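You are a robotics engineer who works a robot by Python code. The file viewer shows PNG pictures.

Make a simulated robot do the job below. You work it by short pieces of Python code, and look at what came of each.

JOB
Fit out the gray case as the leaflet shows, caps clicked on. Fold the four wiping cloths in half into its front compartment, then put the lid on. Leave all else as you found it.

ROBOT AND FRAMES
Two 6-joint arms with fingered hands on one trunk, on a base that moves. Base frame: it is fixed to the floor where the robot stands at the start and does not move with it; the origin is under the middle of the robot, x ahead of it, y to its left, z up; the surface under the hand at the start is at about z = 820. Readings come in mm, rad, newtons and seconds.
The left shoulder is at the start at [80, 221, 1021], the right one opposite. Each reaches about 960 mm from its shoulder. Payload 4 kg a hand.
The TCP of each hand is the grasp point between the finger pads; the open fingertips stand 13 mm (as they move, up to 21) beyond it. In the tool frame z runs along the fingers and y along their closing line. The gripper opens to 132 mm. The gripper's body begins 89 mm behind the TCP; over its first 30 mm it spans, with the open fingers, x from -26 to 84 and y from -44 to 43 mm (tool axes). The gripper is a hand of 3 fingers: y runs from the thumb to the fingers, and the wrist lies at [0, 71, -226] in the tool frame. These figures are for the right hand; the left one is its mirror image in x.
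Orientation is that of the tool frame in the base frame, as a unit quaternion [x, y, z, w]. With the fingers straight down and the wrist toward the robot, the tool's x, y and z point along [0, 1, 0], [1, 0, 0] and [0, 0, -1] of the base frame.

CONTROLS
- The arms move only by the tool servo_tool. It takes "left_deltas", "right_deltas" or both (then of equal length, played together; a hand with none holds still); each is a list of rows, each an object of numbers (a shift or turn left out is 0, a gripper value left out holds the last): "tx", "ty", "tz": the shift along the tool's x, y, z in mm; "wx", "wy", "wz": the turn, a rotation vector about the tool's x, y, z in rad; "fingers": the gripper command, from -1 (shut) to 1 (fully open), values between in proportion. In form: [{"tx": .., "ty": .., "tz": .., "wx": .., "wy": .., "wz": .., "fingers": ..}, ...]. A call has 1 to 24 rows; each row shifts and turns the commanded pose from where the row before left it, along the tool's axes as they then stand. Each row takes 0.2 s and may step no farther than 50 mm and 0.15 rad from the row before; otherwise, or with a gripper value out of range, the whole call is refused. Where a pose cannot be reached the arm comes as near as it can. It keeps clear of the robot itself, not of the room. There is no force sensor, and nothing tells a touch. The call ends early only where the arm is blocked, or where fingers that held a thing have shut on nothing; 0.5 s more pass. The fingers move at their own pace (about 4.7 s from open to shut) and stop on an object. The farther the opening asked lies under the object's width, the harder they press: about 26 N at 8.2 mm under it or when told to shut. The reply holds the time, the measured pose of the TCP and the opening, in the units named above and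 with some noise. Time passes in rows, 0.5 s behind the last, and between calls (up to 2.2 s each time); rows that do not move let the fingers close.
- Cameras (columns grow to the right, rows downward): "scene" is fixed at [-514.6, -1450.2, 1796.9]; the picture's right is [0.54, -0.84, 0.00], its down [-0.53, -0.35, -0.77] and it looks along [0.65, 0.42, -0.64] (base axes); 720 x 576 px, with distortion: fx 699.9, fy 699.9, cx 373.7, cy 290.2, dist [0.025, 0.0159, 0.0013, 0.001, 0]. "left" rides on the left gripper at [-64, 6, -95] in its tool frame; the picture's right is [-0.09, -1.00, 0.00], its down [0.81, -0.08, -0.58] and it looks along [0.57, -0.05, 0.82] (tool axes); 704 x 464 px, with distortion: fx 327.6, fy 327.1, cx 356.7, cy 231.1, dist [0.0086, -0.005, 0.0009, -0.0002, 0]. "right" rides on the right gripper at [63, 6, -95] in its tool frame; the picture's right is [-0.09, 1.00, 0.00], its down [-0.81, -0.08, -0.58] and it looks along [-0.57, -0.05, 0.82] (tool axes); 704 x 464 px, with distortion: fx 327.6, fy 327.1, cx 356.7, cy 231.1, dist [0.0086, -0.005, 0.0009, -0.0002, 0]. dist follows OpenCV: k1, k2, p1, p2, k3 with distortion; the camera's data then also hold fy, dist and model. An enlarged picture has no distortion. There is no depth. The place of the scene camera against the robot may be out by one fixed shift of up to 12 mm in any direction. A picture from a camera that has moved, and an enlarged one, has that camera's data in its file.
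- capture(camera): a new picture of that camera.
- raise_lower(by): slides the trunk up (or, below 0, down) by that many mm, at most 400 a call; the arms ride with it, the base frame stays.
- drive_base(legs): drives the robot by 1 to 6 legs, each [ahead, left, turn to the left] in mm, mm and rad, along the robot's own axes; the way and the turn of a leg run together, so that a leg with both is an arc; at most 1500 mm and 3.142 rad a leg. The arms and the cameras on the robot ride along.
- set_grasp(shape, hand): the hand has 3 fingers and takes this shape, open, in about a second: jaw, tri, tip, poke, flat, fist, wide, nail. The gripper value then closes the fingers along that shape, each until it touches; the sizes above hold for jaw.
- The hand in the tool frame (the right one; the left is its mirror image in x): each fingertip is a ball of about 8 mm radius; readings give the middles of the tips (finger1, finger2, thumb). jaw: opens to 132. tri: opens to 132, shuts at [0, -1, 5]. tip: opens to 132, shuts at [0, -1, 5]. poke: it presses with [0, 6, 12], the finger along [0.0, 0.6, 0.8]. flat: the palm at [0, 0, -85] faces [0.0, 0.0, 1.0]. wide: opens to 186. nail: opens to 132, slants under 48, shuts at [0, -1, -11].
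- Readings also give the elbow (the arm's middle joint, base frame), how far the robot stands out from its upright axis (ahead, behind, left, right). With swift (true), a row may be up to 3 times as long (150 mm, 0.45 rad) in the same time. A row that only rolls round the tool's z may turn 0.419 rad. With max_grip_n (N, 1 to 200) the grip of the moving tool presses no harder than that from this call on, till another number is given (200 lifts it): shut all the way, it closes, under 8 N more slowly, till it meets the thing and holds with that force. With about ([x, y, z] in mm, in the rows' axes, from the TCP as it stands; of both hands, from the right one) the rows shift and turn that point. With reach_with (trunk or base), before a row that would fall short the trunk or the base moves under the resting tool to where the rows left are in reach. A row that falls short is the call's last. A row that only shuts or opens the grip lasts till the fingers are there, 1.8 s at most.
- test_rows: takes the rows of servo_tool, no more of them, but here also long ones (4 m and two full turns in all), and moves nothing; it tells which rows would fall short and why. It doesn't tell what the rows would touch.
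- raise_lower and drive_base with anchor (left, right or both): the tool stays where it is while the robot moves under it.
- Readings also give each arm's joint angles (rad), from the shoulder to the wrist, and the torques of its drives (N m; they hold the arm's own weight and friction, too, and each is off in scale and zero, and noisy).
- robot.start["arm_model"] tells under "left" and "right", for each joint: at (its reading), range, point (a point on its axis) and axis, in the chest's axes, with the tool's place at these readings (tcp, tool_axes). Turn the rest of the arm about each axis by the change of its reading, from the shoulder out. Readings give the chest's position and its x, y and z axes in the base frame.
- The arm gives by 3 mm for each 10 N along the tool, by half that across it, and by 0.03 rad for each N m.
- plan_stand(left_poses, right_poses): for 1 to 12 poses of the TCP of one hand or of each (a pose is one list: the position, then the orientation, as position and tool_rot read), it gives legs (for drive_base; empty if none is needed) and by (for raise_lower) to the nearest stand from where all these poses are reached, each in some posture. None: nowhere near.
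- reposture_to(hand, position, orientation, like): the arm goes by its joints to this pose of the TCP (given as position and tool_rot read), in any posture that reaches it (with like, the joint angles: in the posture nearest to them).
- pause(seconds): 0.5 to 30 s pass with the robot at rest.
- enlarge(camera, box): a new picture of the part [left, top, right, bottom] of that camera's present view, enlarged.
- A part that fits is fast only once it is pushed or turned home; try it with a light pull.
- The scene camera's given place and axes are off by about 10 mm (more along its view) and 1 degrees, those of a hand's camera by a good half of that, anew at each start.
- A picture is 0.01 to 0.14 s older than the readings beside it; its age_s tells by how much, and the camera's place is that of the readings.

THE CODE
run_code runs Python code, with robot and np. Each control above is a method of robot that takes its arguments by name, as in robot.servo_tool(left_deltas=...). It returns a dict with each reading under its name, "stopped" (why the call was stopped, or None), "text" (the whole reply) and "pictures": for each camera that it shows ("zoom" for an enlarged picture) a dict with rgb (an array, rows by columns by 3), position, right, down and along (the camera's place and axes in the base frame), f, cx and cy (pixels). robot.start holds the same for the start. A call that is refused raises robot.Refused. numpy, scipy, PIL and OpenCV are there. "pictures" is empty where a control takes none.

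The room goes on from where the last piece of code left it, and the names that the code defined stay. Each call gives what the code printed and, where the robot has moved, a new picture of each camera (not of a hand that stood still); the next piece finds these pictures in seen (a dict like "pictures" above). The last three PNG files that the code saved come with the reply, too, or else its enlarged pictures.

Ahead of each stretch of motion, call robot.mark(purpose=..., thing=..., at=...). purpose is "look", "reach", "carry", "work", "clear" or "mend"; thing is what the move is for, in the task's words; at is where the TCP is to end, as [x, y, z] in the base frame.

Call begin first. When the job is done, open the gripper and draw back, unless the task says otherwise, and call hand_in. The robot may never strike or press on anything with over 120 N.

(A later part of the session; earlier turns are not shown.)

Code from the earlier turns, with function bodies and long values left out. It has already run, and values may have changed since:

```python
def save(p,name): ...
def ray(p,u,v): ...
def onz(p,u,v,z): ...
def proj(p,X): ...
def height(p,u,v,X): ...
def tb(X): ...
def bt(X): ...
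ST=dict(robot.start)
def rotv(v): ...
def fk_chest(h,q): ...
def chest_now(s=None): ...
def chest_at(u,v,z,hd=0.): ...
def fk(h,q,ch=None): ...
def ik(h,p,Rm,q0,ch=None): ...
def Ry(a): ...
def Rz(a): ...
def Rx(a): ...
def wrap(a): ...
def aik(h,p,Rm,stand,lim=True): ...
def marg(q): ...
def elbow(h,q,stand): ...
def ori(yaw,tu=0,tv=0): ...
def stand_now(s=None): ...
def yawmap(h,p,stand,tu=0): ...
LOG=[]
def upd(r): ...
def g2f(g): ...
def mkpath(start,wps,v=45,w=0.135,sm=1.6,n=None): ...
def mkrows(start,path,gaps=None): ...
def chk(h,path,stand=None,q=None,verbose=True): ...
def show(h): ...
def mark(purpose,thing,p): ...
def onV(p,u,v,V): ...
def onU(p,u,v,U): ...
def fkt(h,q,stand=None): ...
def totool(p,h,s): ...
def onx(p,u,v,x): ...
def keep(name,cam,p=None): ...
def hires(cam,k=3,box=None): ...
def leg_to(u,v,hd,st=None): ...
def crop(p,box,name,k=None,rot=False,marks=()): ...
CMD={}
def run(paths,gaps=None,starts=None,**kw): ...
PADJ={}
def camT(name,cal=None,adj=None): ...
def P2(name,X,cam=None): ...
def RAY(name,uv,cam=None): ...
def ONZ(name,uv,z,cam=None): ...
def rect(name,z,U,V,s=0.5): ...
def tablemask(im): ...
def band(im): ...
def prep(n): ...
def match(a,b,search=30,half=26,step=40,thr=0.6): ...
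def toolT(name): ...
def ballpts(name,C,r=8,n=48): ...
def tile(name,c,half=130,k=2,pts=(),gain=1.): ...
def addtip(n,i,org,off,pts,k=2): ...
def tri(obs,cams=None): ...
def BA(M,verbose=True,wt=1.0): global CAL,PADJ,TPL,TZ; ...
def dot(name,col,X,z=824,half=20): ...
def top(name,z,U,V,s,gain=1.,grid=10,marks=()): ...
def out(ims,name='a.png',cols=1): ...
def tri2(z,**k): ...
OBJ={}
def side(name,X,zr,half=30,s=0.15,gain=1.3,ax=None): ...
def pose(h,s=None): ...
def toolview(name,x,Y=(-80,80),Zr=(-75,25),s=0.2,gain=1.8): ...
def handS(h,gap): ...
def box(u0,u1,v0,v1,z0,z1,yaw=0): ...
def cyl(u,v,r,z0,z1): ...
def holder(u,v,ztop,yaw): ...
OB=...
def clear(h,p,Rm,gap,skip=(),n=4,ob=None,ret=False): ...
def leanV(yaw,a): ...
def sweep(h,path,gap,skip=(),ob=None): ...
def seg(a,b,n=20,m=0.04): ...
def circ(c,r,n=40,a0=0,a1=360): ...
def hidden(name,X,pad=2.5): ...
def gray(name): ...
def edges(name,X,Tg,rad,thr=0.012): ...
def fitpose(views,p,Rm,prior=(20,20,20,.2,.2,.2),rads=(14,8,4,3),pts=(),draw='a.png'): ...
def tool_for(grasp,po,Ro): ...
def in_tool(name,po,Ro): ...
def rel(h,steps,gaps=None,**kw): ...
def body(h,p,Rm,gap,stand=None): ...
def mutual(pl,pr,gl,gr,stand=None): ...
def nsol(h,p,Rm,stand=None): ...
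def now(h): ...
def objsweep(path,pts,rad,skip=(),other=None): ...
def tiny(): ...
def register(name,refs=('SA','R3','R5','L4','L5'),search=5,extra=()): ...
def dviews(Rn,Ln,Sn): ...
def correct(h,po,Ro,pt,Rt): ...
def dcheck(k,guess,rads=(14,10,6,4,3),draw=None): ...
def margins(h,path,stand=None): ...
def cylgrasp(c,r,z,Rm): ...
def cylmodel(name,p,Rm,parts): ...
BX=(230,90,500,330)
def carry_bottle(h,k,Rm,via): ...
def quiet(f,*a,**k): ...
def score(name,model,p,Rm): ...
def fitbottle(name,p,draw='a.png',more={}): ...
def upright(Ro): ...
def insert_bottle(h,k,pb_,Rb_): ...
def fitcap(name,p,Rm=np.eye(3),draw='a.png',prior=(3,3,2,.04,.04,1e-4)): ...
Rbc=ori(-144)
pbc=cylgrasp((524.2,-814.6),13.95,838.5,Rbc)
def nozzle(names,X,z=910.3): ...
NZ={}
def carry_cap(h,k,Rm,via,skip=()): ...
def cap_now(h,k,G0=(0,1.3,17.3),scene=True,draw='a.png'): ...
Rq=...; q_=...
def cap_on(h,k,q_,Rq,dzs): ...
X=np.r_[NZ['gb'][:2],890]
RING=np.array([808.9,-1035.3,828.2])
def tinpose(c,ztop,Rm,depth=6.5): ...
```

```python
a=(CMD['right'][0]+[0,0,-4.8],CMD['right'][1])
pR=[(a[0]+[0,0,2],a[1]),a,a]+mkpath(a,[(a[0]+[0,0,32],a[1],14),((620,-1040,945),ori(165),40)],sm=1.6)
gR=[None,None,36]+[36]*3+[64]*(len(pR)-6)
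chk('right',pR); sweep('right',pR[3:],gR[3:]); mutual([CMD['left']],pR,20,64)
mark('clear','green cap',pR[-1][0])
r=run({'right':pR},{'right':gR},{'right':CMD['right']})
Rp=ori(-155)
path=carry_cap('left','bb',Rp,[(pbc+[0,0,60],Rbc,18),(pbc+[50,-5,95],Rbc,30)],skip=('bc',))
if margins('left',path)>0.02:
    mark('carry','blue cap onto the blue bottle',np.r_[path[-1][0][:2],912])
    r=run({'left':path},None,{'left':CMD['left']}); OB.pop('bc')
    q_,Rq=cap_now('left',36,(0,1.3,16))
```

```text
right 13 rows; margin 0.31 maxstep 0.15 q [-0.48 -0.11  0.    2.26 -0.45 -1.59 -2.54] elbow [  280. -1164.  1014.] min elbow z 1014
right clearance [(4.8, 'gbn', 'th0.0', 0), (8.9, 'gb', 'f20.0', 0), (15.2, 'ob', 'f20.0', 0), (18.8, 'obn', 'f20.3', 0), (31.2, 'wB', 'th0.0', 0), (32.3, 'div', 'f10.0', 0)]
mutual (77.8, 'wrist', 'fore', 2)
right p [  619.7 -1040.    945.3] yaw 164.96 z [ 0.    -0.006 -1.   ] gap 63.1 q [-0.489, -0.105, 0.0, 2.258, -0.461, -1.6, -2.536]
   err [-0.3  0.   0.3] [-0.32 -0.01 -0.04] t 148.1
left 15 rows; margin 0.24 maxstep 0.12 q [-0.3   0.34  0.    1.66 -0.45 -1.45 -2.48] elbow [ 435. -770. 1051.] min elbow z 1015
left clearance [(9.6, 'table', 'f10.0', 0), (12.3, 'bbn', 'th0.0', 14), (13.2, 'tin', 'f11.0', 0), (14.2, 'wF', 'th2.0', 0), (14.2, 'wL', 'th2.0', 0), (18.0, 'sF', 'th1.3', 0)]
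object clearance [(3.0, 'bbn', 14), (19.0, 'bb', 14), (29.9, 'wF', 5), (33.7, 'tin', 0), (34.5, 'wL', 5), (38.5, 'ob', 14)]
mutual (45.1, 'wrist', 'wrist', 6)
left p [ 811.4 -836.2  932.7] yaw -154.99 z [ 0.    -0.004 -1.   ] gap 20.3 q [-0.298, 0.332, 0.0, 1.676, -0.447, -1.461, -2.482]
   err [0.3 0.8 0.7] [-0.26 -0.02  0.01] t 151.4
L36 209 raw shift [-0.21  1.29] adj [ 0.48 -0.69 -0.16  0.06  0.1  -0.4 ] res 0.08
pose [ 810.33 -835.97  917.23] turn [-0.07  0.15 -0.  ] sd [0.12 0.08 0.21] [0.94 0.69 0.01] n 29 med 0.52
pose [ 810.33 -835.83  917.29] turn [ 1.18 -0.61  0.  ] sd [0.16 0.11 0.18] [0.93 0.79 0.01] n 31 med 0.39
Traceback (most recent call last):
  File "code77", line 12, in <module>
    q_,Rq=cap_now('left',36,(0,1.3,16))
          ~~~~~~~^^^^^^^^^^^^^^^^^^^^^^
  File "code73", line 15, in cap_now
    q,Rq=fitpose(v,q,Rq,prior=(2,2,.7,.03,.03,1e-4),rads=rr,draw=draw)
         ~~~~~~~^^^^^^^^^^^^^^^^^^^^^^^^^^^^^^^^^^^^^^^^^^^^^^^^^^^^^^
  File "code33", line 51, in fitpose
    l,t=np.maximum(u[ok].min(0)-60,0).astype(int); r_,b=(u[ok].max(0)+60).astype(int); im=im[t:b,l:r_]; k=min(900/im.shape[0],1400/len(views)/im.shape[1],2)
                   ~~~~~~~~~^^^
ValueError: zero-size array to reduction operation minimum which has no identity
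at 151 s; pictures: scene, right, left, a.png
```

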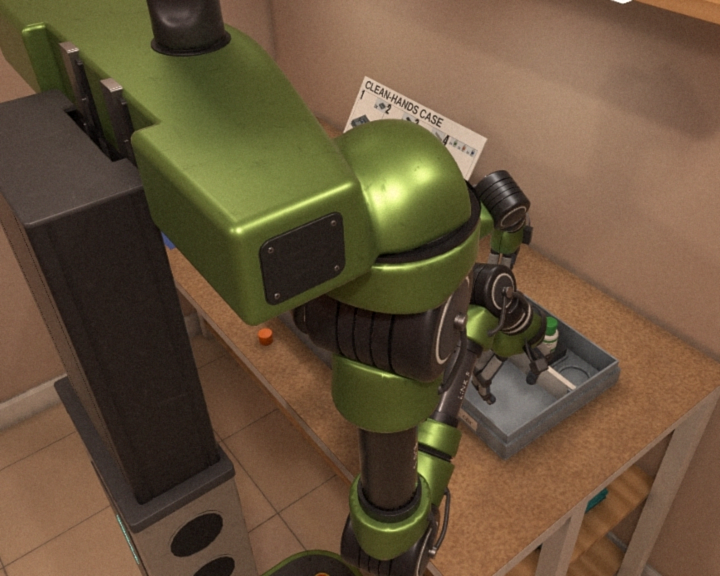

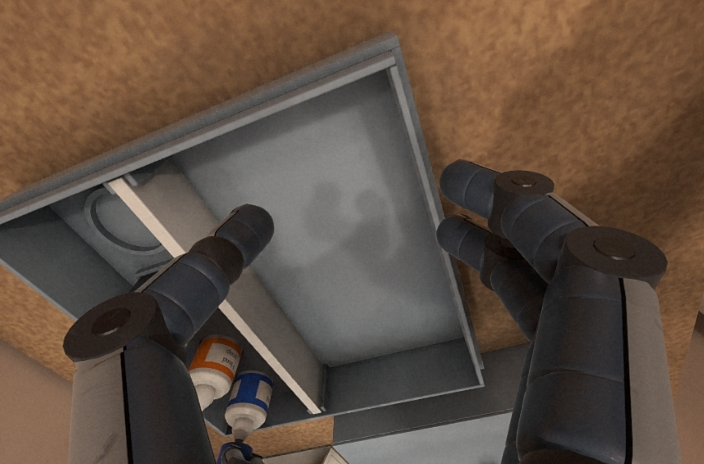

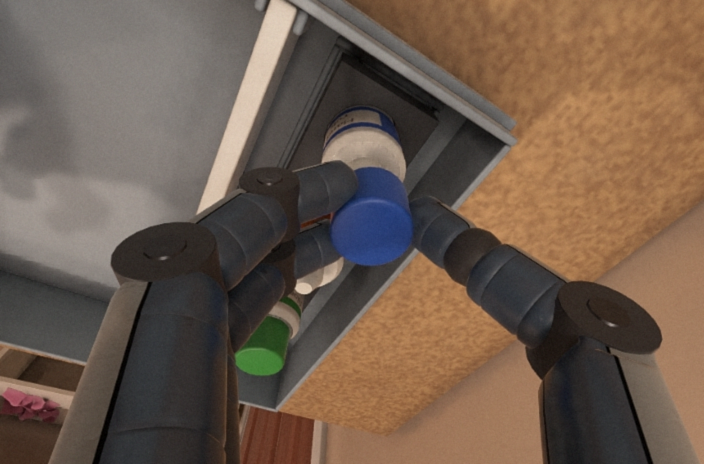

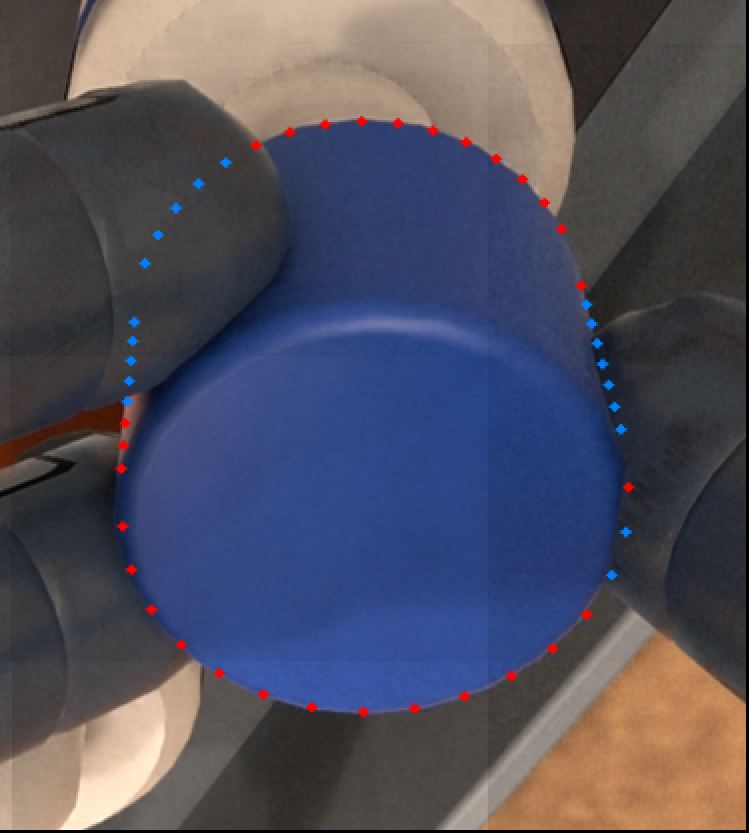

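```python
q_=np.array([810.33,-835.9,917.25]); Rq=np.eye(3)
tg=cap_on('left','bb',q_,Rq,(0,-2,-4,-6,-6.5,-6.5,-3,1,4,5.5))
keep('L37','left',hires('left',3,BX)); keep('R37','right',hires('right',3,(150,330,384,464)))
out([tile(n,P2(n,toolT(n)[0]),300,1,gain=1.4) for n in ('L36','L37')],'a.png',2)
```

```text
left p [ 810.9 -838.3  915. ] yaw -154.99 z [ 0.001 -0.003 -1.   ] gap 20.2 q [-0.302, 0.318, 0.0, 1.644, -0.452, -1.419, -2.457]
   err [0.5 0.6 0.5] [-0.15 -0.06  0.01] t 155.0
[-0.01, 17.39, -0.14, 9.28, -0.35, 0.15, -0.24] [-0.32, 16.37, -0.18, 9.13, -0.32, 0.32, -0.15] [[-11.9, 13.7, 4.1], [12.4, 14.9, 3.9], [0.2, -19.3, 2.4]]
at 155 s; pictures: scene, left, a.png
```

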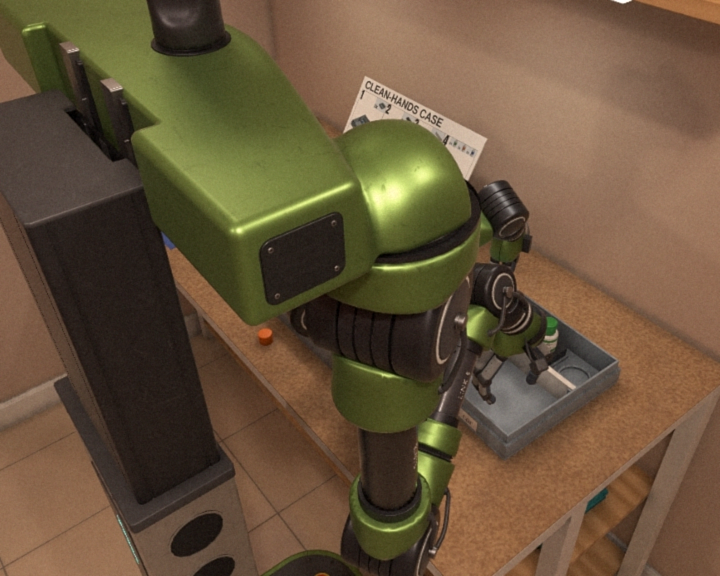

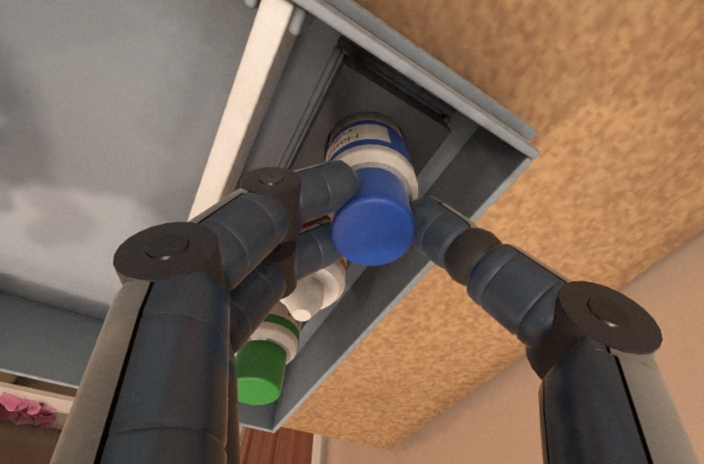

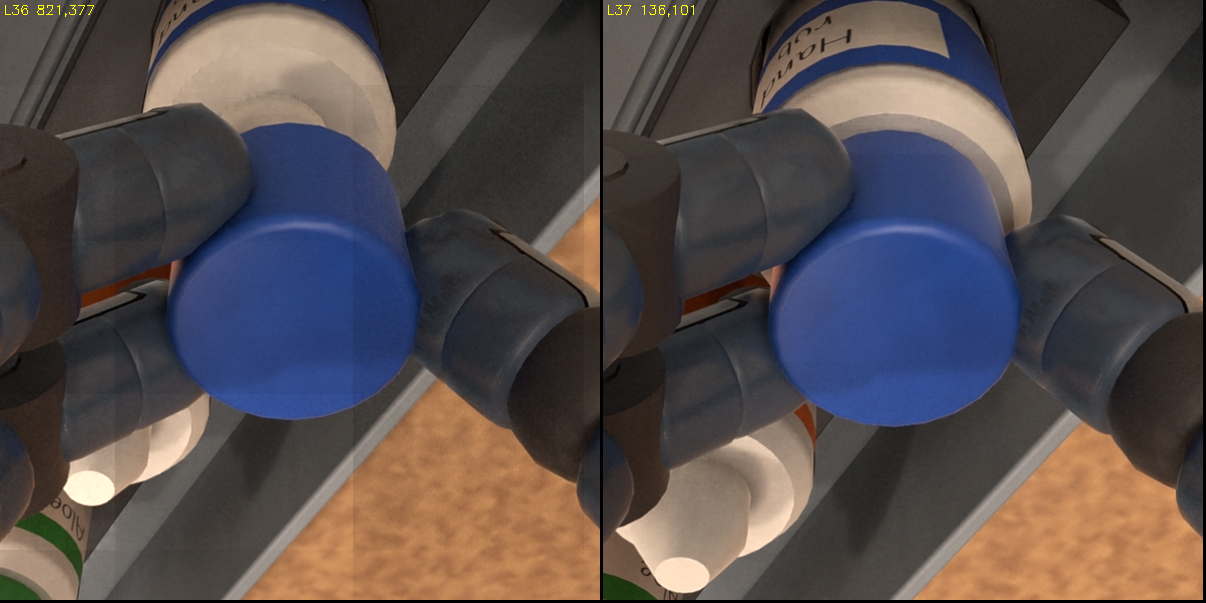

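```python
PADJ['L37']=PADJ['L36']
B2=[('near',19.1,57.5,16),('near',19.1,27,12),('near',15.8,66,16),('sil',19,30,60,8)]
for z in (828.2,833):
    m=cylmodel('L37',np.r_[NZ['bb'][:2],z],np.eye(3),B2); q,_=fitpose({'L37':m},np.r_[NZ['bb'][:2],z],np.eye(3),prior=(.6,.6,5,.005,.005,1e-4),rads=(14,8,4,3),draw=None)
OB['bbn']=cyl(*NZ['bb'][:2],14,894,917)
for y in range(-150,-40,10):
    Rm=ori(y); pp=cylgrasp(OBJ['oc'],13.95,838.5,Rm); q=nsol('left',pp,Rm); print(y,[margins('left',[(pp+d,Rm)]) for d in ([0,0,0],[0,0,40],[0,-60,60],[0,-160,60],[0,0,90],[60,-50,95])],clear('left',pp,Rm,40,skip=('oc','table'),n=1),q.round(2))
out([tile('R37',P2('R37',np.r_[NZ['bb'][:2],885]),130,2,gain=1.5)],'a.png')
```

```text
pose [ 808.21 -835.83  827.73] turn [2.14 1.83 0.  ] sd [0.2  0.24 0.87] [0.24 0.32 0.01] n 32 med 0.48
pose [ 811.3  -839.36  832.81] turn [-0.93 -0.81  0.  ] sd [0.22 0.19 0.97] [0.19 0.25 0.01] n 43 med 0.47
-150 [np.float64(0.22), np.float64(0.1), np.float64(-0.11), np.float64(0.01), np.float64(-0.04), np.float64(-0.02)] [(-1.9, 'lid', 'th2.0')] [ 0.95 -0.73  0.    2.35  0.33 -0.98  2.62]
-140 [np.float64(0.06), np.float64(0.04), np.float64(0.0), np.float64(0.03), np.float64(-0.04), np.float64(-0.02)] [(3.1, 'lid', 'th2.0')] [ 0.85 -0.75  0.    2.35  0.13 -0.91  2.94]
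-130 [np.float64(0.01), np.float64(0.0), np.float64(0.01), np.float64(0.04), np.float64(-0.04), np.float64(-0.01)] [(9.4, 'lid', 'th2.0')] [ 0.75 -0.75  0.    2.35 -0.1  -0.91 -2.99]
-120 [np.float64(0.22), np.float64(0.1), np.float64(0.02), np.float64(0.06), np.float64(-0.04), np.float64(0.01)] [(16.7, 'lid', 'th2.0')] [ 0.65 -0.74  0.    2.35 -0.3  -0.97 -2.66]
-110 [np.float64(0.22), np.float64(0.11), np.float64(0.03), np.float64(0.0), np.float64(-0.03), np.float64(0.02)] [(24.8, 'lid', 'th2.0')] [ 0.57 -0.72  0.    2.34 -0.46 -1.08 -2.38]
-100 [np.float64(0.23), np.float64(0.12), np.float64(0.04), np.float64(-0.1), np.float64(-0.02), np.float64(0.04)] [(33.5, 'lid', 'th2.0')] [ 0.5  -0.69  0.    2.33 -0.57 -1.21 -2.16]
-90 [np.float64(0.25), np.float64(0.13), np.float64(0.06), np.float64(-0.2), np.float64(-0.0), np.float64(0.07)] [(33.8, 'lid', 'f12.0')] [ 0.46 -0.66  0.    2.32 -0.63 -1.35 -1.98]
-80 [np.float64(0.26), np.float64(0.15), np.float64(0.07), np.float64(-0.29), np.float64(0.02), np.float64(0.01)] [(25.5, 'lid', 'f12.0')] [ 0.43 -0.62  0.    2.3  -0.68 -1.49 -1.83]
-70 [np.float64(0.28), np.float64(0.17), np.float64(0.03), np.float64(-0.37), np.float64(0.04), np.float64(-0.1)] [(17.8, 'lid', 'f12.0')] [ 0.42 -0.59  0.    2.29 -0.7  -1.62 -1.7 ]
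-60 [np.float64(0.26), np.float64(0.17), np.float64(-0.08), np.float64(-0.44), np.float64(0.04), np.float64(-0.21)] [(10.9, 'lid', 'f12.0')] [ 0.42 -0.55  0.    2.27 -0.71 -1.75 -1.58]
-50 [np.float64(0.14), np.float64(0.05), np.float64(-0.18), np.float64(-0.51), np.float64(-0.07), np.float64(-0.31)] [(5.0, 'lid', 'f12.0')] [ 0.43 -0.52  0.    2.25 -0.71 -1.87 -1.47]
at 155 s; pictures: a.png
```

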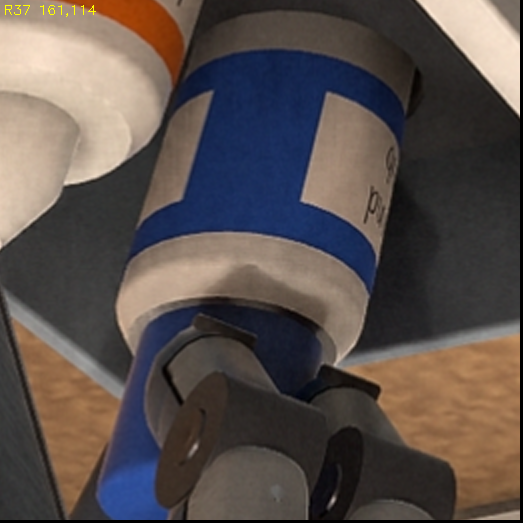

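```python
Roc=ori(-108); poc=cylgrasp(OBJ['oc'],13.95,838.5,Roc)
a=(CMD['left'][0]+[0,0,-5],CMD['left'][1])
pL=[(a[0]+[0,0,2],a[1]),a,a]+mkpath(a,[(a[0]+[0,0,30],a[1],14),((620,-790,930),ori(-138),45),((500,-695,918),ori(-120),45),(poc+[8,-12,62],Roc,35),(poc+[0,0,30],Roc,20),(poc,Roc,12)],sm=1.6)
gL=[None,None,36]+[36]*3+[42]*(len(pL)-6)
chk('left',pL); sweep('left',pL[3:],gL[3:]); mutual(pL,[CMD['right']],40,64)
if margins('left',pL)>0.02 and len(pL)<=24:
    mark('reach','orange cap',poc)
    r=run({'left':pL},{'left':gL},{'left':CMD['left']})
    keep('L38','left',hires('left',3,BX)); pco,_=fitcap('L38',np.r_[OBJ['oc'][:2],821.6],prior=(3,3,.5,1e-4,1e-4,1e-4))
```

```text
left 23 rows; margin 0.05 maxstep 0.19 q [ 0.55 -0.71  0.    2.34 -0.49 -1.11 -2.33] elbow [  98. -836. 1082.] min elbow z 1015
left clearance [(4.3, 'bbn', 'th0.0', 0), (4.5, 'table', 'f10.0', 19), (7.9, 'oc', 'f10.0', 18), (8.6, 'bb', 'th0.0', 0), (8.9, 'lid', 'th0.0', 12), (18.7, 'ob', 'f10.0', 0)]
mutual (68.9, 'wrist', 'wrist', 9)
left p [ 447.8 -632.6  906.9] yaw -112.41 z [ 0.  0. -1.] gap 43.0 q [0.182, -0.656, 0.0, 2.517, -0.576, -1.456, -2.196]
   err [ 35.3 -44.8  68.4] [ 0.    0.   -4.41] t 159.7
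numpy/_core/fromnumeric.py:3860: RuntimeWarning: Mean of empty slice.
  return _methods._mean(a, axis=axis, dtype=dtype,
numpy/_core/_methods.py:144: RuntimeWarning: invalid value encountered in scalar divide
  ret = ret.dtype.type(ret / rcount)
pose [ 411.97 -589.51  821.6 ] turn [0. 0. 0.] sd [3.  3.  0.5] [0.01 0.01 0.01] n 0 med nan
Traceback (most recent call last):
  File "code80", line 9, in <module>
    keep('L38','left',hires('left',3,BX)); pco,_=fitcap('L38',np.r_[OBJ['oc'][:2],821.6],prior=(3,3,.5,1e-4,1e-4,1e-4))
                                                 ~~~~~~^^^^^^^^^^^^^^^^^^^^^^^^^^^^^^^^^^^^^^^^^^^^^^^^^^^^^^^^^^^^^^^^
  File "code70", line 7, in fitcap
    for rr in ((20,12),(8,4,3)): p,Rm=fitpose({name:cylmodel(name,p,Rm,CAP)},p,Rm,prior=prior,rads=rr,draw=draw)
                                      ~~~~~~~^^^^^^^^^^^^^^^^^^^^^^^^^^^^^^^^^^^^^^^^^^^^^^^^^^^^^^^^^^^^^^^^^^^
  File "code33", line 51, in fitpose
    l,t=np.maximum(u[ok].min(0)-60,0).astype(int); r_,b=(u[ok].max(0)+60).astype(int); im=im[t:b,l:r_]; k=min(900/im.shape[0],1400/len(views)/im.shape[1],2)
                   ~~~~~~~~~^^^
ValueError: zero-size array to reduction operation minimum which has no identity
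at 160 s; pictures: scene, left, 798_zoom.png, 799_zoom.png, 800_zoom.png
```

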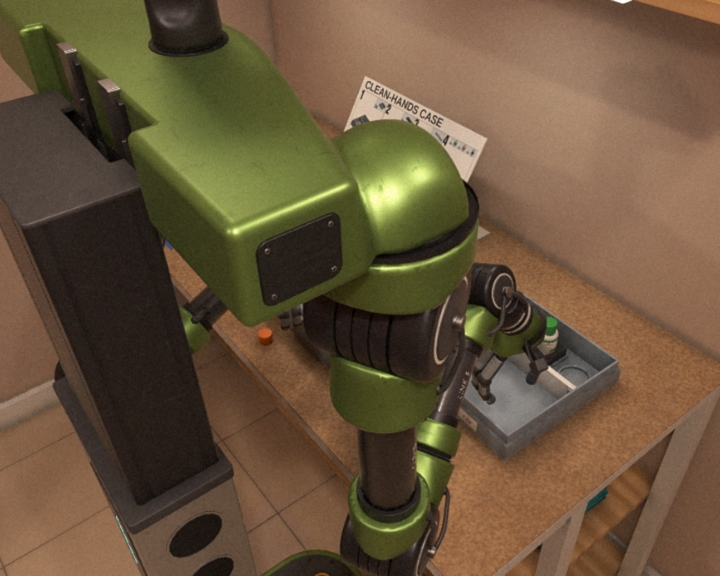

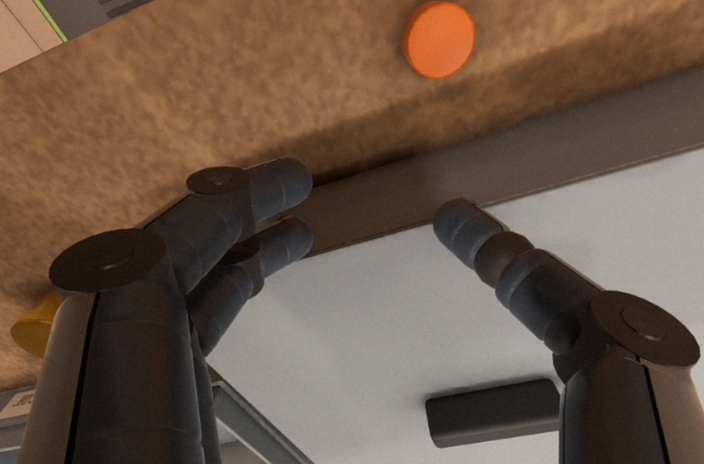

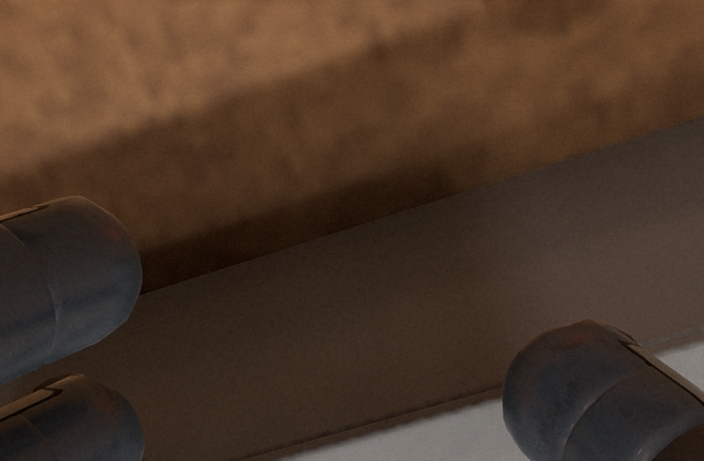

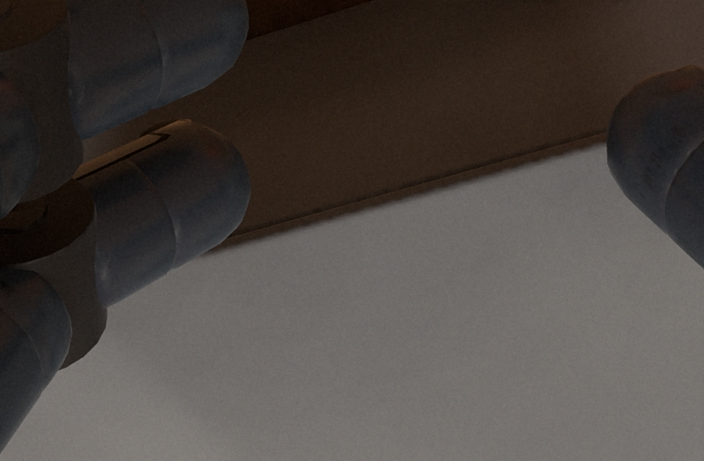

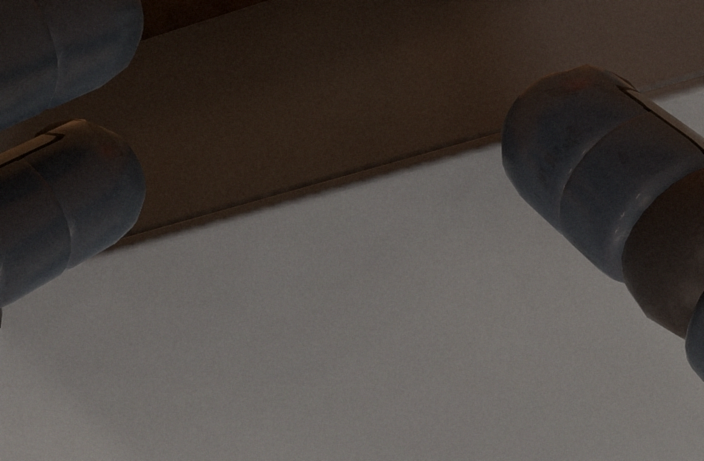

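```python
print(r['text']); 
for i,(p,Rm) in enumerate(pL[10:18]): print(i+11,p.round(1))
keep('L38','left',hires('left')); 
s0=pose('left'); path=mkpath(s0,[(poc+[4,-8,45],Roc,25),(poc+[0,0,25],Roc,20),(poc,Roc,12)])
print(robot.test_rows(left_deltas=mkrows(s0,path))['text']); tiny()
```

```text
time: 159.7
left_position: [211.4, -744.1, 906.9]
left_tool_rot: [0.934, -0.357, 0.0, 0.0]
left_finger_gap: 43.0
left_shape: jaw
left_fingertips: [[-11.8, 28.9, 4.2], [12.2, 29.3, 4.6], [-0.2, -30.4, 4.4]]
left_joint angles: [0.182, -0.656, 0.0, 2.517, -0.576, -1.456, -2.196]
left_joint torques: [-0.04, -5.84, 0.11, 9.27, -0.47, 0.19, -0.25]
left_elbow: [-171.0, -744.0, 1071.0]
left hand out of reach, approached as far as the arm can: row 17 (row 17: the arm would meet the robot's body; short by 17.0 mm and 0.035 rad)
right_position: [239.0, -1187.2, 945.5]
right_tool_rot: [-0.465, 0.885, -0.002, -0.002]
right_finger_gap: 63.1
right_shape: jaw
right_fingertips: [[11.8, 39.1, 5.3], [-11.8, 39.3, 5.0], [0.5, -40.7, 4.7]]
right_joint angles: [-0.489, -0.103, 0.0, 2.258, -0.461, -1.602, -2.536]
right_joint torques: [-0.58, 7.62, 1.22, 6.9, -0.16, 0.37, 0.0]
right_elbow: [-122.0, -1192.0, 1015.0]
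left joints allow a turn about the tool's z of: [0.0, -0.698]
trunk travel left (down, up): [-644.0, 196.0]
robot x, y, heading: [-125.8, -955.8, -0.339]
stands out: [490.0, 290.0, 380.0, 320.0]
chest position: [-122.6, -956.9, 1391.3]
chest axes: [[0.9435, -0.3315, -0.0008], [0.3315, 0.9435, -0.0002], [0.0008, 0.0, 1.0]]
11 [ 605.4 -777.2  928.4]
12 [ 570.9 -751.1  925.1]
13 [ 536.8 -724.2  921.7]
14 [ 505.  -697.4  918. ]
15 [ 480.3 -671.4  913.7]
16 [ 458.8 -645.6  908.9]
17 [ 437.3 -619.9  904.2]
18 [ 421.6 -600.6  895. ]
left hand would fall short: row 1, 2, 3, 4, 5, 6, 7 (row 1: the arm would meet the robot's body; short by 7.0 mm and 0.017 rad; no clear posture reaches the last pose from here; it does with the base 100.0 mm ahead and 0.0 to the left; it does with the tool turned by [0.209, -0.157, 0.0] rad about the base axes; with reach_with the robot looks for a place from which the rows are in reach)
left fingertips at the last pose, as now bent (base frame): [[166.0, -706.0, 833.0], [185.0, -721.0, 833.0], [211.0, -667.0, 834.0]]
at 160 s; pictures: scene, t.png
```

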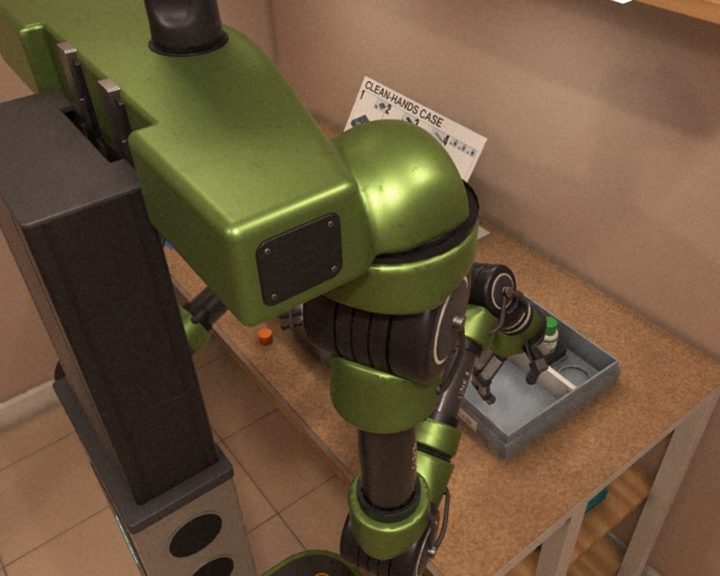

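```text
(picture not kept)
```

```python
CMD['left']=pose('left'); s0=CMD['left']
def tst(h,path,s0=None):
    t=robot.test_rows(**{h+'_deltas':mkrows(s0 or CMD[h],path)})['text']; return 'every row is in reach' in t,t.split('\n')[0][:170]
def leangrasp(c,zc,Rm,r_=13.95):
    off=((r_+9)-np.sqrt((r_+8)**2-144)-1)/2
    return np.array([c[0],c[1],zc])-Rm[:,1]*off-Rm[:,2]*4.5
for yaw,tu,tv in [(-80,0,0),(-90,-6,0),(-80,-6,0),(-90,-10,0),(-80,-10,0),(-90,-8,4),(-90,-14,0)]:
    Rm=ori(yaw,tu,tv); pp=leangrasp(OBJ['oc'],834,Rm)
    path=mkpath(s0,[(pp+[8,-16,52],Rm,20),(pp+[0,0,25],Rm,20),(pp,Rm,12)])
    print(yaw,tu,tv,margins('left',path),tst('left',path),clear('left',pp,Rm,42,n=3))
tiny()
```

```text
-80 0 0 0.06 (False, "left hand would fall short: row 2, 3, 4, 5, 6, 7, 8, 9, 10 (row 2: the arm would meet the robot's body; short by 7.0 mm and 0.087 rad; no clear posture reaches the last p") [(4.5, 'table', 'f10.0'), (7.9, 'oc', 'f20.0'), (25.4, 'lid', 'f12.0')]
-90 -6 0 0.06 (False, "left hand would fall short: row 2, 3, 4, 5, 6, 7 (row 2: the arm would meet the robot's body; short by 9.0 mm and 0.087 rad; no clear posture reaches the last pose from h") [(3.2, 'table', 'f10.0'), (7.9, 'oc', 'f10.0'), (27.8, 'lid', 'f12.2')]
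-80 -6 0 0.06 (False, "left hand would fall short: row 3, 4, 5, 6, 7, 8 (row 3: the arm would meet the robot's body; short by 3.0 mm and 0.035 rad; no clear posture reaches the last pose from h") [(2.8, 'table', 'f10.0'), (7.9, 'oc', 'f10.0'), (20.2, 'lid', 'f12.0')]
-90 -10 0 0.06 (False, "left hand would fall short: row 3, 4, 5, 6, 7 (row 3: the arm would meet the robot's body; short by 10.0 mm and 0.087 rad; no clear posture reaches the last pose from her") [(2.4, 'table', 'f10.0'), (7.8, 'oc', 'f10.0'), (23.6, 'lid', 'f12.2')]
-80 -10 0 0.06 (False, "left hand would fall short: row 5, 6, 7, 8, 9, 10 (row 5: the arm would meet the robot's body; short by 4.0 mm and 0.052 rad; no clear posture reaches the last pose from ") [(1.6, 'table', 'f10.0'), (7.8, 'oc', 'f10.0'), (15.9, 'lid', 'f12.2')]
-90 -8 4 0.06 (False, "left hand would fall short: row 5, 6, 7, 8, 9 (row 5: the arm would meet the robot's body; short by 10.0 mm and 0.035 rad; no clear posture reaches the last pose from her") [(0.9, 'table', 'f10.0'), (7.7, 'oc', 'f10.0'), (25.4, 'lid', 'f12.2')]
-90 -14 0 0.06 (False, "left hand would fall short: row 5, 6, 7, 8, 9 (row 5: the arm would meet the robot's body; short by 15.0 mm and 0.052 rad; no clear posture reaches the last pose from her") [(1.6, 'table', 'f10.0'), (7.8, 'oc', 'f10.0'), (19.2, 'lid', 'f12.3')]
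at 160 s; pictures: scene, t.png
```

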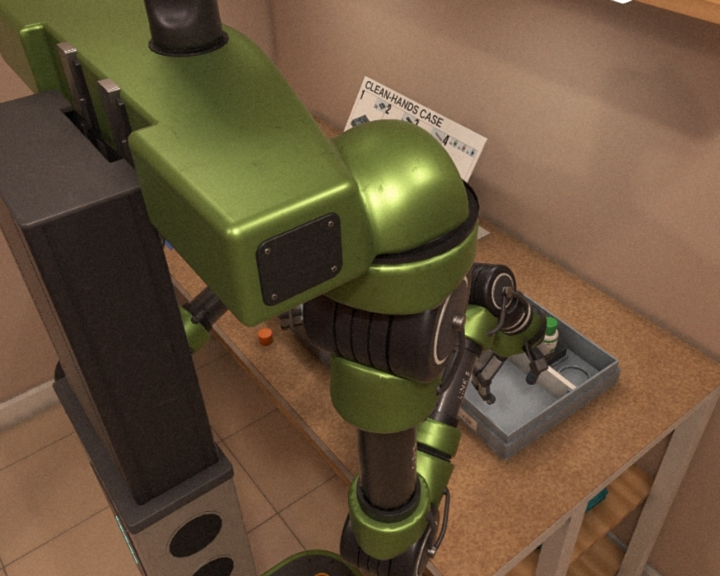

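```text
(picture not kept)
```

```python
mark('reach','orange cap',poc)
r=upd(robot.drive_base(legs=[[-10,75,0]],anchor='left')); print(stand_now()); show('left'); show('right')
CMD['left']=pose('left'); CMD['right']=pose('right'); s0=CMD['left']
path=mkpath(s0,[(poc+[8,-14,55],Roc,22),(poc+[0,0,25],Roc,20),(poc,Roc,12)])
ok,t=tst('left',path); print(t,margins('left',path)); sweep('left',path,42)
if ok:
    r=run({'left':path},None,{'left':s0})
    keep('L38','left',hires('left',3,BX)); pco,_=fitcap('L38',np.r_[OBJ['oc'][:2],821.6],prior=(3,3,.5,1e-4,1e-4,1e-4))
else: tiny()
```

```text
(np.float64(192.90875654269436), np.float64(-869.7487347787011), np.float64(1391.3), -0.0010000000000000009)
left p [ 448.9 -634.3  906.7] yaw -112.41 z [ 0.     0.004 -1.   ] gap 43.0 q [-0.326, -0.599, 0.0, 2.491, -0.717, -1.775, -1.829]
right p [ 609.8 -967.2  945.4] yaw 164.71 z [ 0.    -0.006 -1.   ] gap 63.1 q [-0.489, -0.103, 0.0, 2.258, -0.461, -1.602, -2.536]
every row is in reach 0.07
left clearance [(4.5, 'table', 'f10.0', 7), (7.9, 'oc', 'f10.0', 6), (8.7, 'lid', 'th0.0', 0), (133.9, 'handle', 'th1.5', 0), (182.9, 'sF', 'f10.3', 0), (182.9, 'sL', 'f10.3', 0)]
left p [ 412.7 -587.4  837.5] yaw -108.03 z [-0.004 -0.    -1.   ] gap 43.0 q [-0.042, -0.74, 0.0, 2.347, -0.675, -1.428, -1.806]
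   err [ 0.2  0.4 -1. ] [-0.    0.23 -0.03] t 164.6
pose [ 413.86 -587.63  821.38] turn [-0.  0.  0.] sd [0.2  0.13 0.42] [0.01 0.01 0.01] n 10 med 2.1
pose [ 413.96 -587.36  821.52] turn [ 0.  0. -0.] sd [0.27 0.18 0.56] [0.01 0.01 0.01] n 8 med 2.32
  bottom [ 413.96 -587.36  821.52] top [ 413.96 -587.36  843.52]
at 165 s; pictures: scene, right, left, a.png
```

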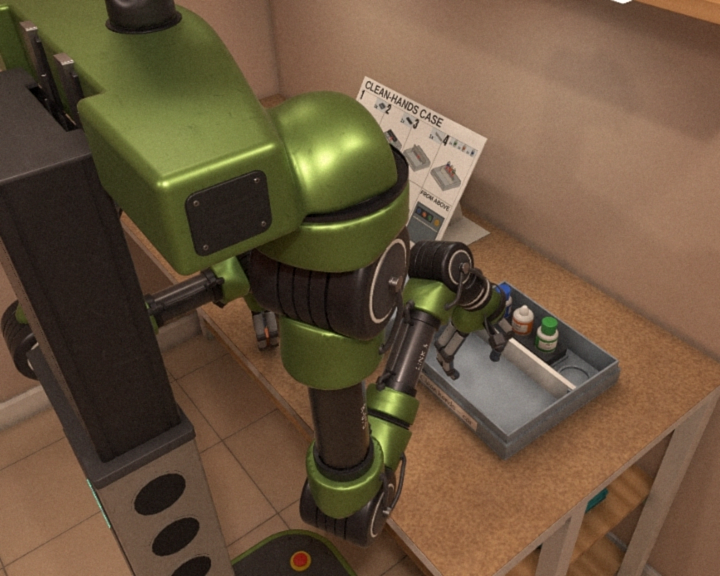

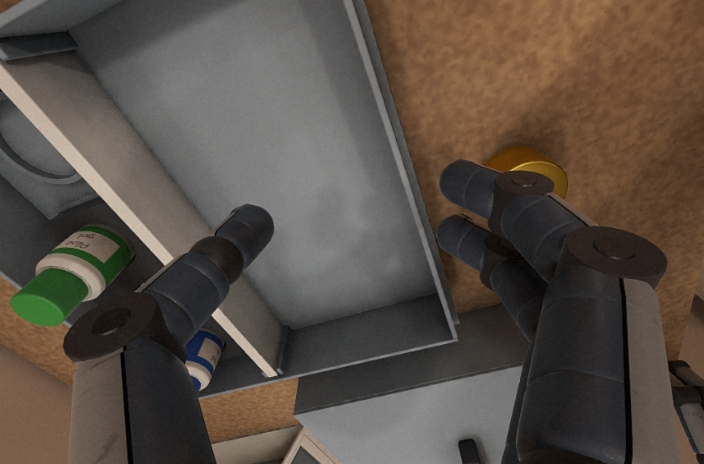

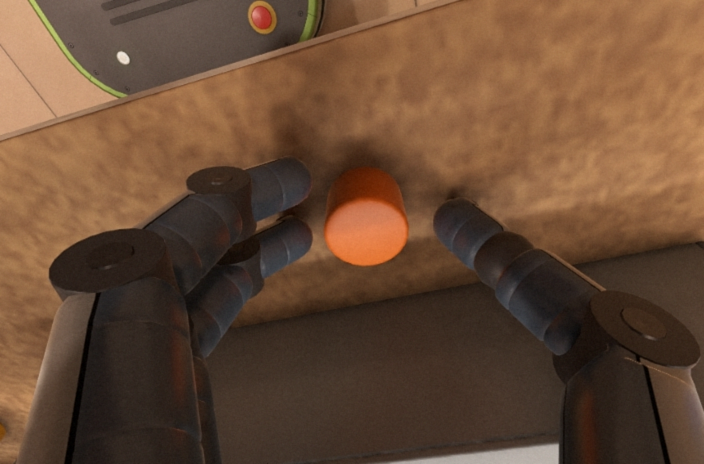

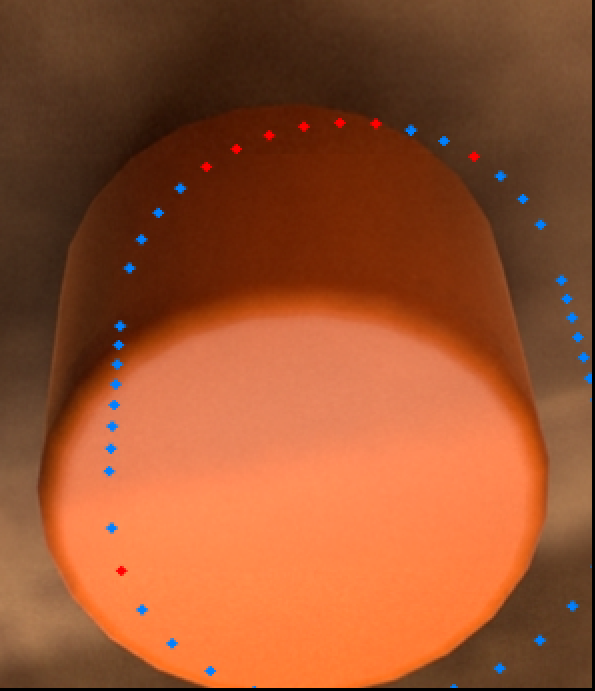

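```python
CMD['left']=(CMD['left'][0]+[0,0,-0.7],CMD['left'][1])
pco,_=fitcap('L38',np.r_[411,-590.5,821.6],prior=(3,3,.5,1e-4,1e-4,1e-4),draw=None)
poc=cylgrasp(pco,13.95,838.3,Roc)
Rt=ori(170); pt=cylgrasp(OBJ['tin'],25.75,847.5,Rt)
s0=CMD['right']
pR=mkpath(s0,[(pt+[0,0,62],Rt,25),(pt+[0,0,22],Rt,16),(pt,Rt,10)])
ok,t=tst('right',pR); print(t,margins('right',pR)); sweep('right',pR,63); mutual([CMD['left']],pR,20,63)
if ok:
    mark('reach','tin (right hand); the left closes on the orange cap',pt)
    r=run({'right':pR,'left':[(poc,Roc)]*len(pR)},{'left':[None,None]+[0]*(len(pR)-2)},{'right':s0,'left':CMD['left']})
    keep('R39','right',hires('right',3,(200,60,530,360)))
    TIN=[('far',25.4,28.6,20),('sil',25.75,2,27,8),('near',25.75,0.5,20)]
    def fittin(name,p,Rm=np.eye(3),draw='a.png',prior=(3,3,1,.04,.04,1e-4)):
        for rr in ((24,14),(8,4,3)): p,Rm=fitpose({name:cylmodel(name,p,Rm,TIN)},p,Rm,prior=prior,rads=rr,draw=draw)
        print('  bottom',p.round(2),'top',(p+29.5*Rm[:,2]).round(2)); return p,Rm
    ptn,_=fittin('R39',np.r_[OBJ['tin'][:2],821.2],prior=(3,3,1,1e-4,1e-4,1e-4))
else: tiny()
```

```text
pose [ 409.55 -591.25  821.08] turn [-0.  0. -0.] sd [0.18 0.1  0.38] [0.01 0.01 0.01] n 14 med 2.97
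pose [ 409.64 -591.13  821.07] turn [ 0. -0. -0.] sd [0.17 0.11 0.3 ] [0.01 0.01 0.01] n 14 med 0.94
  bottom [ 409.64 -591.13  821.07] top [ 409.64 -591.13  843.07]
every row is in reach 0.29
right clearance [(6.4, 'tin', 'f10.0', 10), (8.6, 'wF', 'th1.7', 11), (9.9, 'sF', 'th1.0', 11), (13.5, 'table', 'f10.0', 11), (28.1, 'floor', 'th0.0', 11), (90.9, 'wL', 'th1.7', 11)]
mutual (111.8, 'wrist', 'wrist', 11)
right p [ 516.1 -888.1  847.7] yaw 169.94 z [-0.004  0.001 -1.   ] gap 63.1 q [-0.885, -0.269, 0.0, 2.107, -0.597, -1.471, -2.135]
   err [0.4 0.4 0.2] [ 0.06  0.25 -0.06] t 168.1
left p [ 410.3 -589.2  838.3] yaw -108.03 z [-0.002 -0.002 -1.   ] gap 20.3 q [-0.059, -0.749, 0.0, 2.353, -0.677, -1.435, -1.792]
   err [ 0.1  0.3 -0. ] [-0.12  0.11 -0.03] t 168.1
pose [ 514.29 -887.6   822.08] turn [ 0. -0.  0.] sd [0.03 0.06 0.1 ] [0.01 0.01 0.01] n 56 med 1.61
pose [ 514.2  -887.2   821.61] turn [-0. -0.  0.] sd [0.05 0.09 0.14] [0.01 0.01 0.01] n 53 med 0.98
  bottom [ 514.2  -887.2   821.61] top [ 514.2  -887.21  851.11]
at 168 s; pictures: scene, right, left, a.png
```

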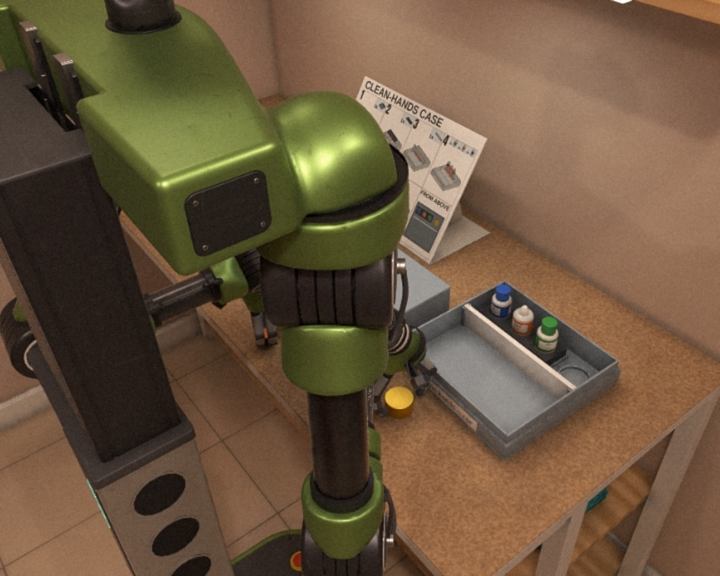

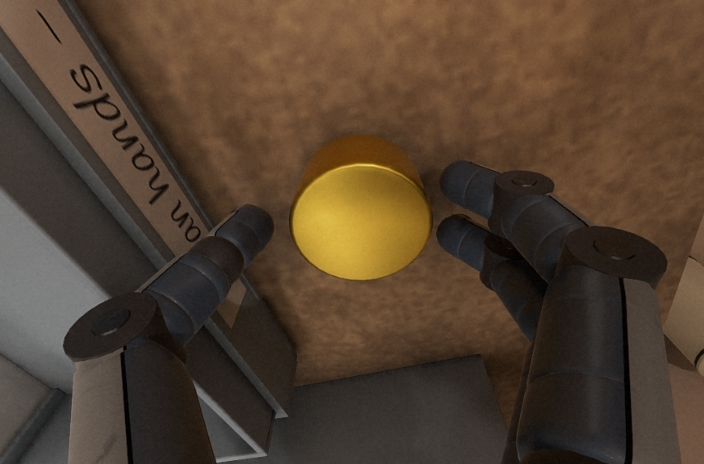

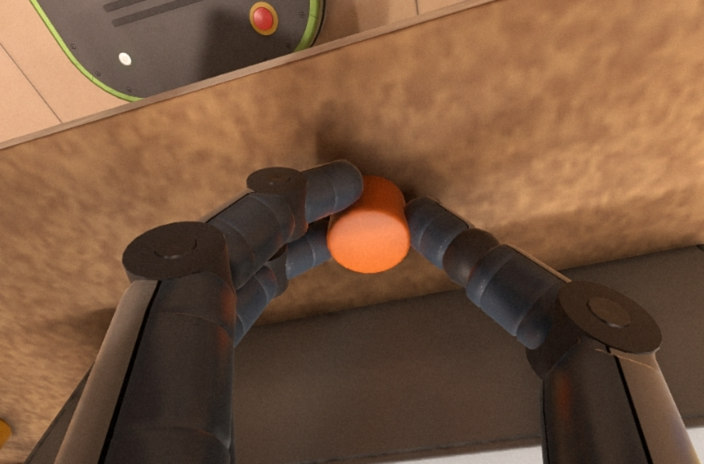

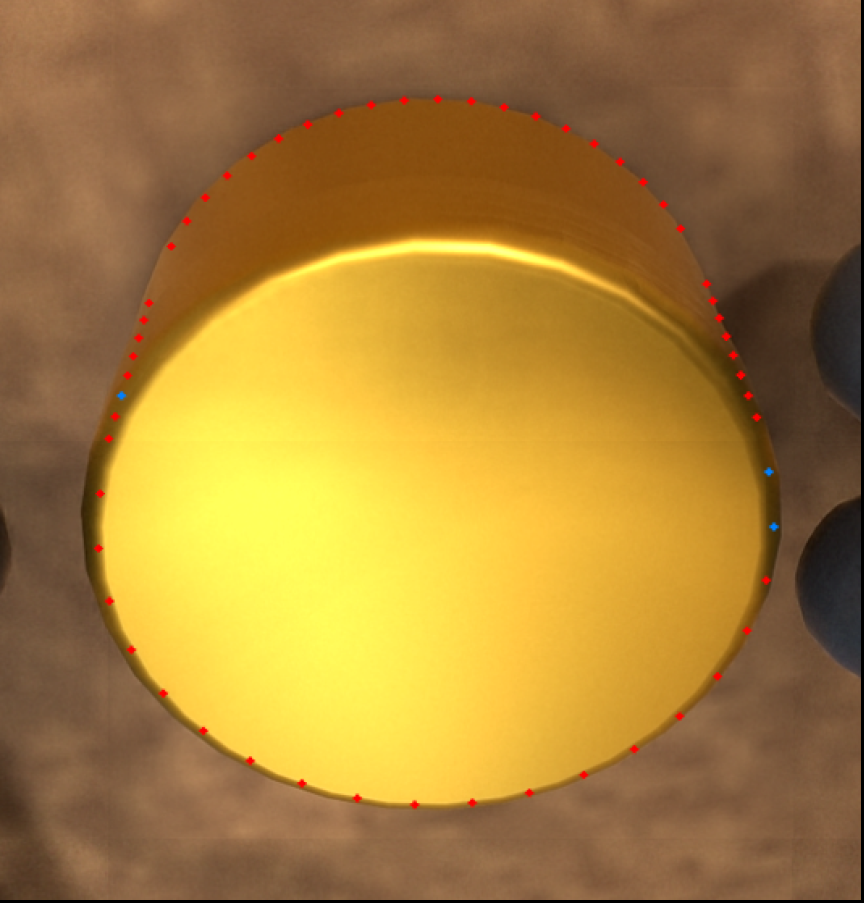

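```python
print(ST['left_fingertips'])
TIN=[('far',25.9,28.3,20),('sil',26,2,27,8),('near',26,0.7,20)]
s0=CMD['right']; pt=s0[0]+[-0.5,0.2,0]; Rw=ori(152); wt=np.array([655,-1075,925.])
pR=[(pt,Rt)]*3+mkpath((pt,Rt),[(pt+[0,-8,50],Rt,12),(pt+[25,-50,74],Rt,25),(wt,Rw,35)],sm=1.8)
ok,t=tst('right',pR); print(t,margins('right',pR)); sweep('right',pR,46,skip=('tin',)); objsweep(pR,np.array([[a,b,20.] for a,b in ((20,0),(-20,0),(0,20),(0,-20),(14,14),(-14,14),(14,-14),(-14,-14))]),7,skip=('tin','table'))
Rp=ori(-157); s1=CMD['left']; hv=cylgrasp(NZ['ob'],13.95,933,Rp)
pL=mkpath(s1,[(poc+[2,-4,52],Roc,16),(poc+[30,-40,76],ori(-112),20),((520,-700,922),ori(-125),35),((740,-870,950),Rp,45),(hv+[0,0,14],Rp,30),(hv,Rp,8)],sm=1.8)
ok2,t=tst('left',pL); print(t,margins('left',pL),len(pL)); sweep('left',pL,20,skip=('oc',)); objsweep(pL,np.array([[0,1.5,4.]]),15,skip=('oc','table')); mutual(pL,[pR[-1]],20,46); tiny()
```

```text
[[-12.0, 12.3, 5.9], [11.8, 19.0, 4.1], [-0.5, -18.1, 2.8]]
every row is in reach 0.25
right clearance [(12.7, 'wF', 'th1.8', 0), (13.5, 'table', 'f10.0', 0), (16.1, 'sF', 'th1.0', 0), (30.9, 'wR', 'th0.0', 15), (36.2, 'floor', 'th0.2', 0), (52.8, 'sR', 'th0.0', 15)]
object clearance [(14.4, 'wF', 11), (16.8, 'wR', 15), (36.4, 'sF', 11), (38.8, 'sR', 15), (47.1, 'floor', 0), (71.7, 'div', 16)]
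every row is in reach 0.05 22
left clearance [(8.6, 'table', 'f10.0', 0), (13.0, 'obn', 'f20.0', 21), (16.8, 'lid', 'th0.0', 7), (24.2, 'gbn', 'f10.0', 21), (26.0, 'ob', 'f20.0', 21), (29.9, 'bbn', 'th0.0', 17)]
object clearance [(4.0, 'obn', 21), (10.9, 'lid', 7), (20.0, 'ob', 21), (32.5, 'bbn', 21), (33.0, 'gbn', 21), (37.5, 'wL', 12)]
mutual (54.3, 'wrist', 'wrist', 16)
at 168 s; pictures: scene, t.png
```

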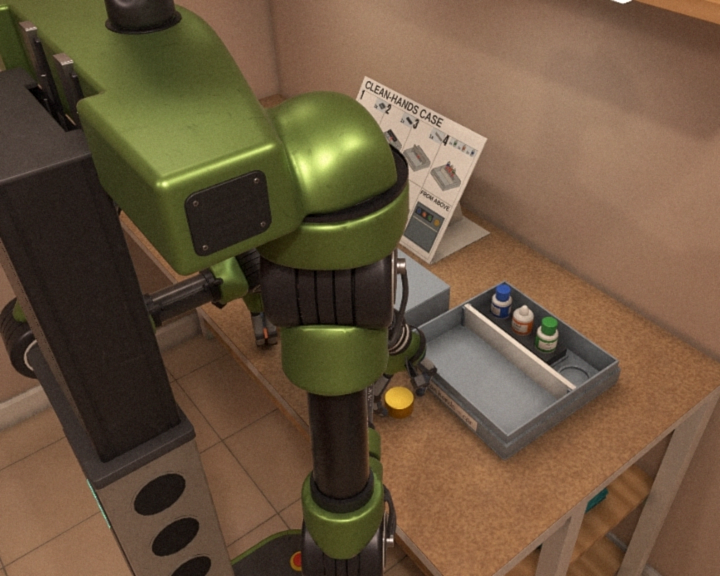

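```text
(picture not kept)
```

```python
mark('carry','tin, picked up and held beside the case',wt)
r=run({'right':pR},{'right':[None,0,0]},{'right':s0},max_grip_n=12); print(ST['right_fingertips']); OB.pop('tin')
keep('S40a','scene',hires('scene',6,(470,270,590,370))); print(nozzle(['S40a'],NZ['ob']))
if not r['stopped']:
    mark('carry','orange cap onto the orange bottle',np.r_[pL[-1][0][:2],912])
    r=run({'left':pL},None,{'left':s1}); OB.pop('oc'); print(ST['left_fingertips'])
    keep('L40','left',hires('left')); register('L40')
    p,Rm=toolT('L40'); q_,Rq=fitcap('L40',p+Rm@[2.6,1.5,16],prior=(2,2,.7,.03,.03,1e-4)); print(in_tool('L40',q_,Rq)[0])
```

```text
right p [  655.4 -1074.7   924.9] yaw 151.98 z [-0.004  0.002 -1.   ] gap 45.8 q [-0.15, -0.077, 0.0, 2.164, -0.391, -1.503, -2.597]
   err [ 0.4  0.3 -0.1] [ 0.1   0.24 -0.02] t 172.8
[[12.0, 31.3, 5.6], [-12.0, 31.3, 5.2], [-0.6, -29.5, 3.2]]
[ 810.288 -897.827  910.3  ]
left p [ 812.3 -897.2  933. ] yaw -156.85 z [-0.001  0.003 -1.   ] gap 19.0 q [-0.527, 0.496, 0.0, 1.422, -0.548, -1.47, -2.281]
   err [ 0.3 -0.1 -0. ] [0.15 0.06 0.15] t 178.3
[[-11.2, 11.3, 4.9], [11.9, 17.5, 4.3], [0.2, -18.2, 3.2]]
L40 169 raw shift [-0.38  1.5 ] adj [ 0.39 -0.67  0.03  0.38  0.46 -0.46] res 0.07
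pose [ 812.84 -900.09  918.04] turn [-1.21 -0.35 -0.  ] sd [0.17 0.1  0.23] [1.   0.74 0.01] n 25 med 0.28
pose [ 812.95 -900.12  918.09] turn [-0.37 -0.46  0.  ] sd [0.17 0.11 0.25] [1.08 0.78 0.01] n 25 med 0.28
  bottom [ 812.95 -900.12  918.09] top [ 812.64 -899.52  940.08]
[ 2.939  0.611 15.001]
at 178 s; pictures: scene, right, left, a.png
```

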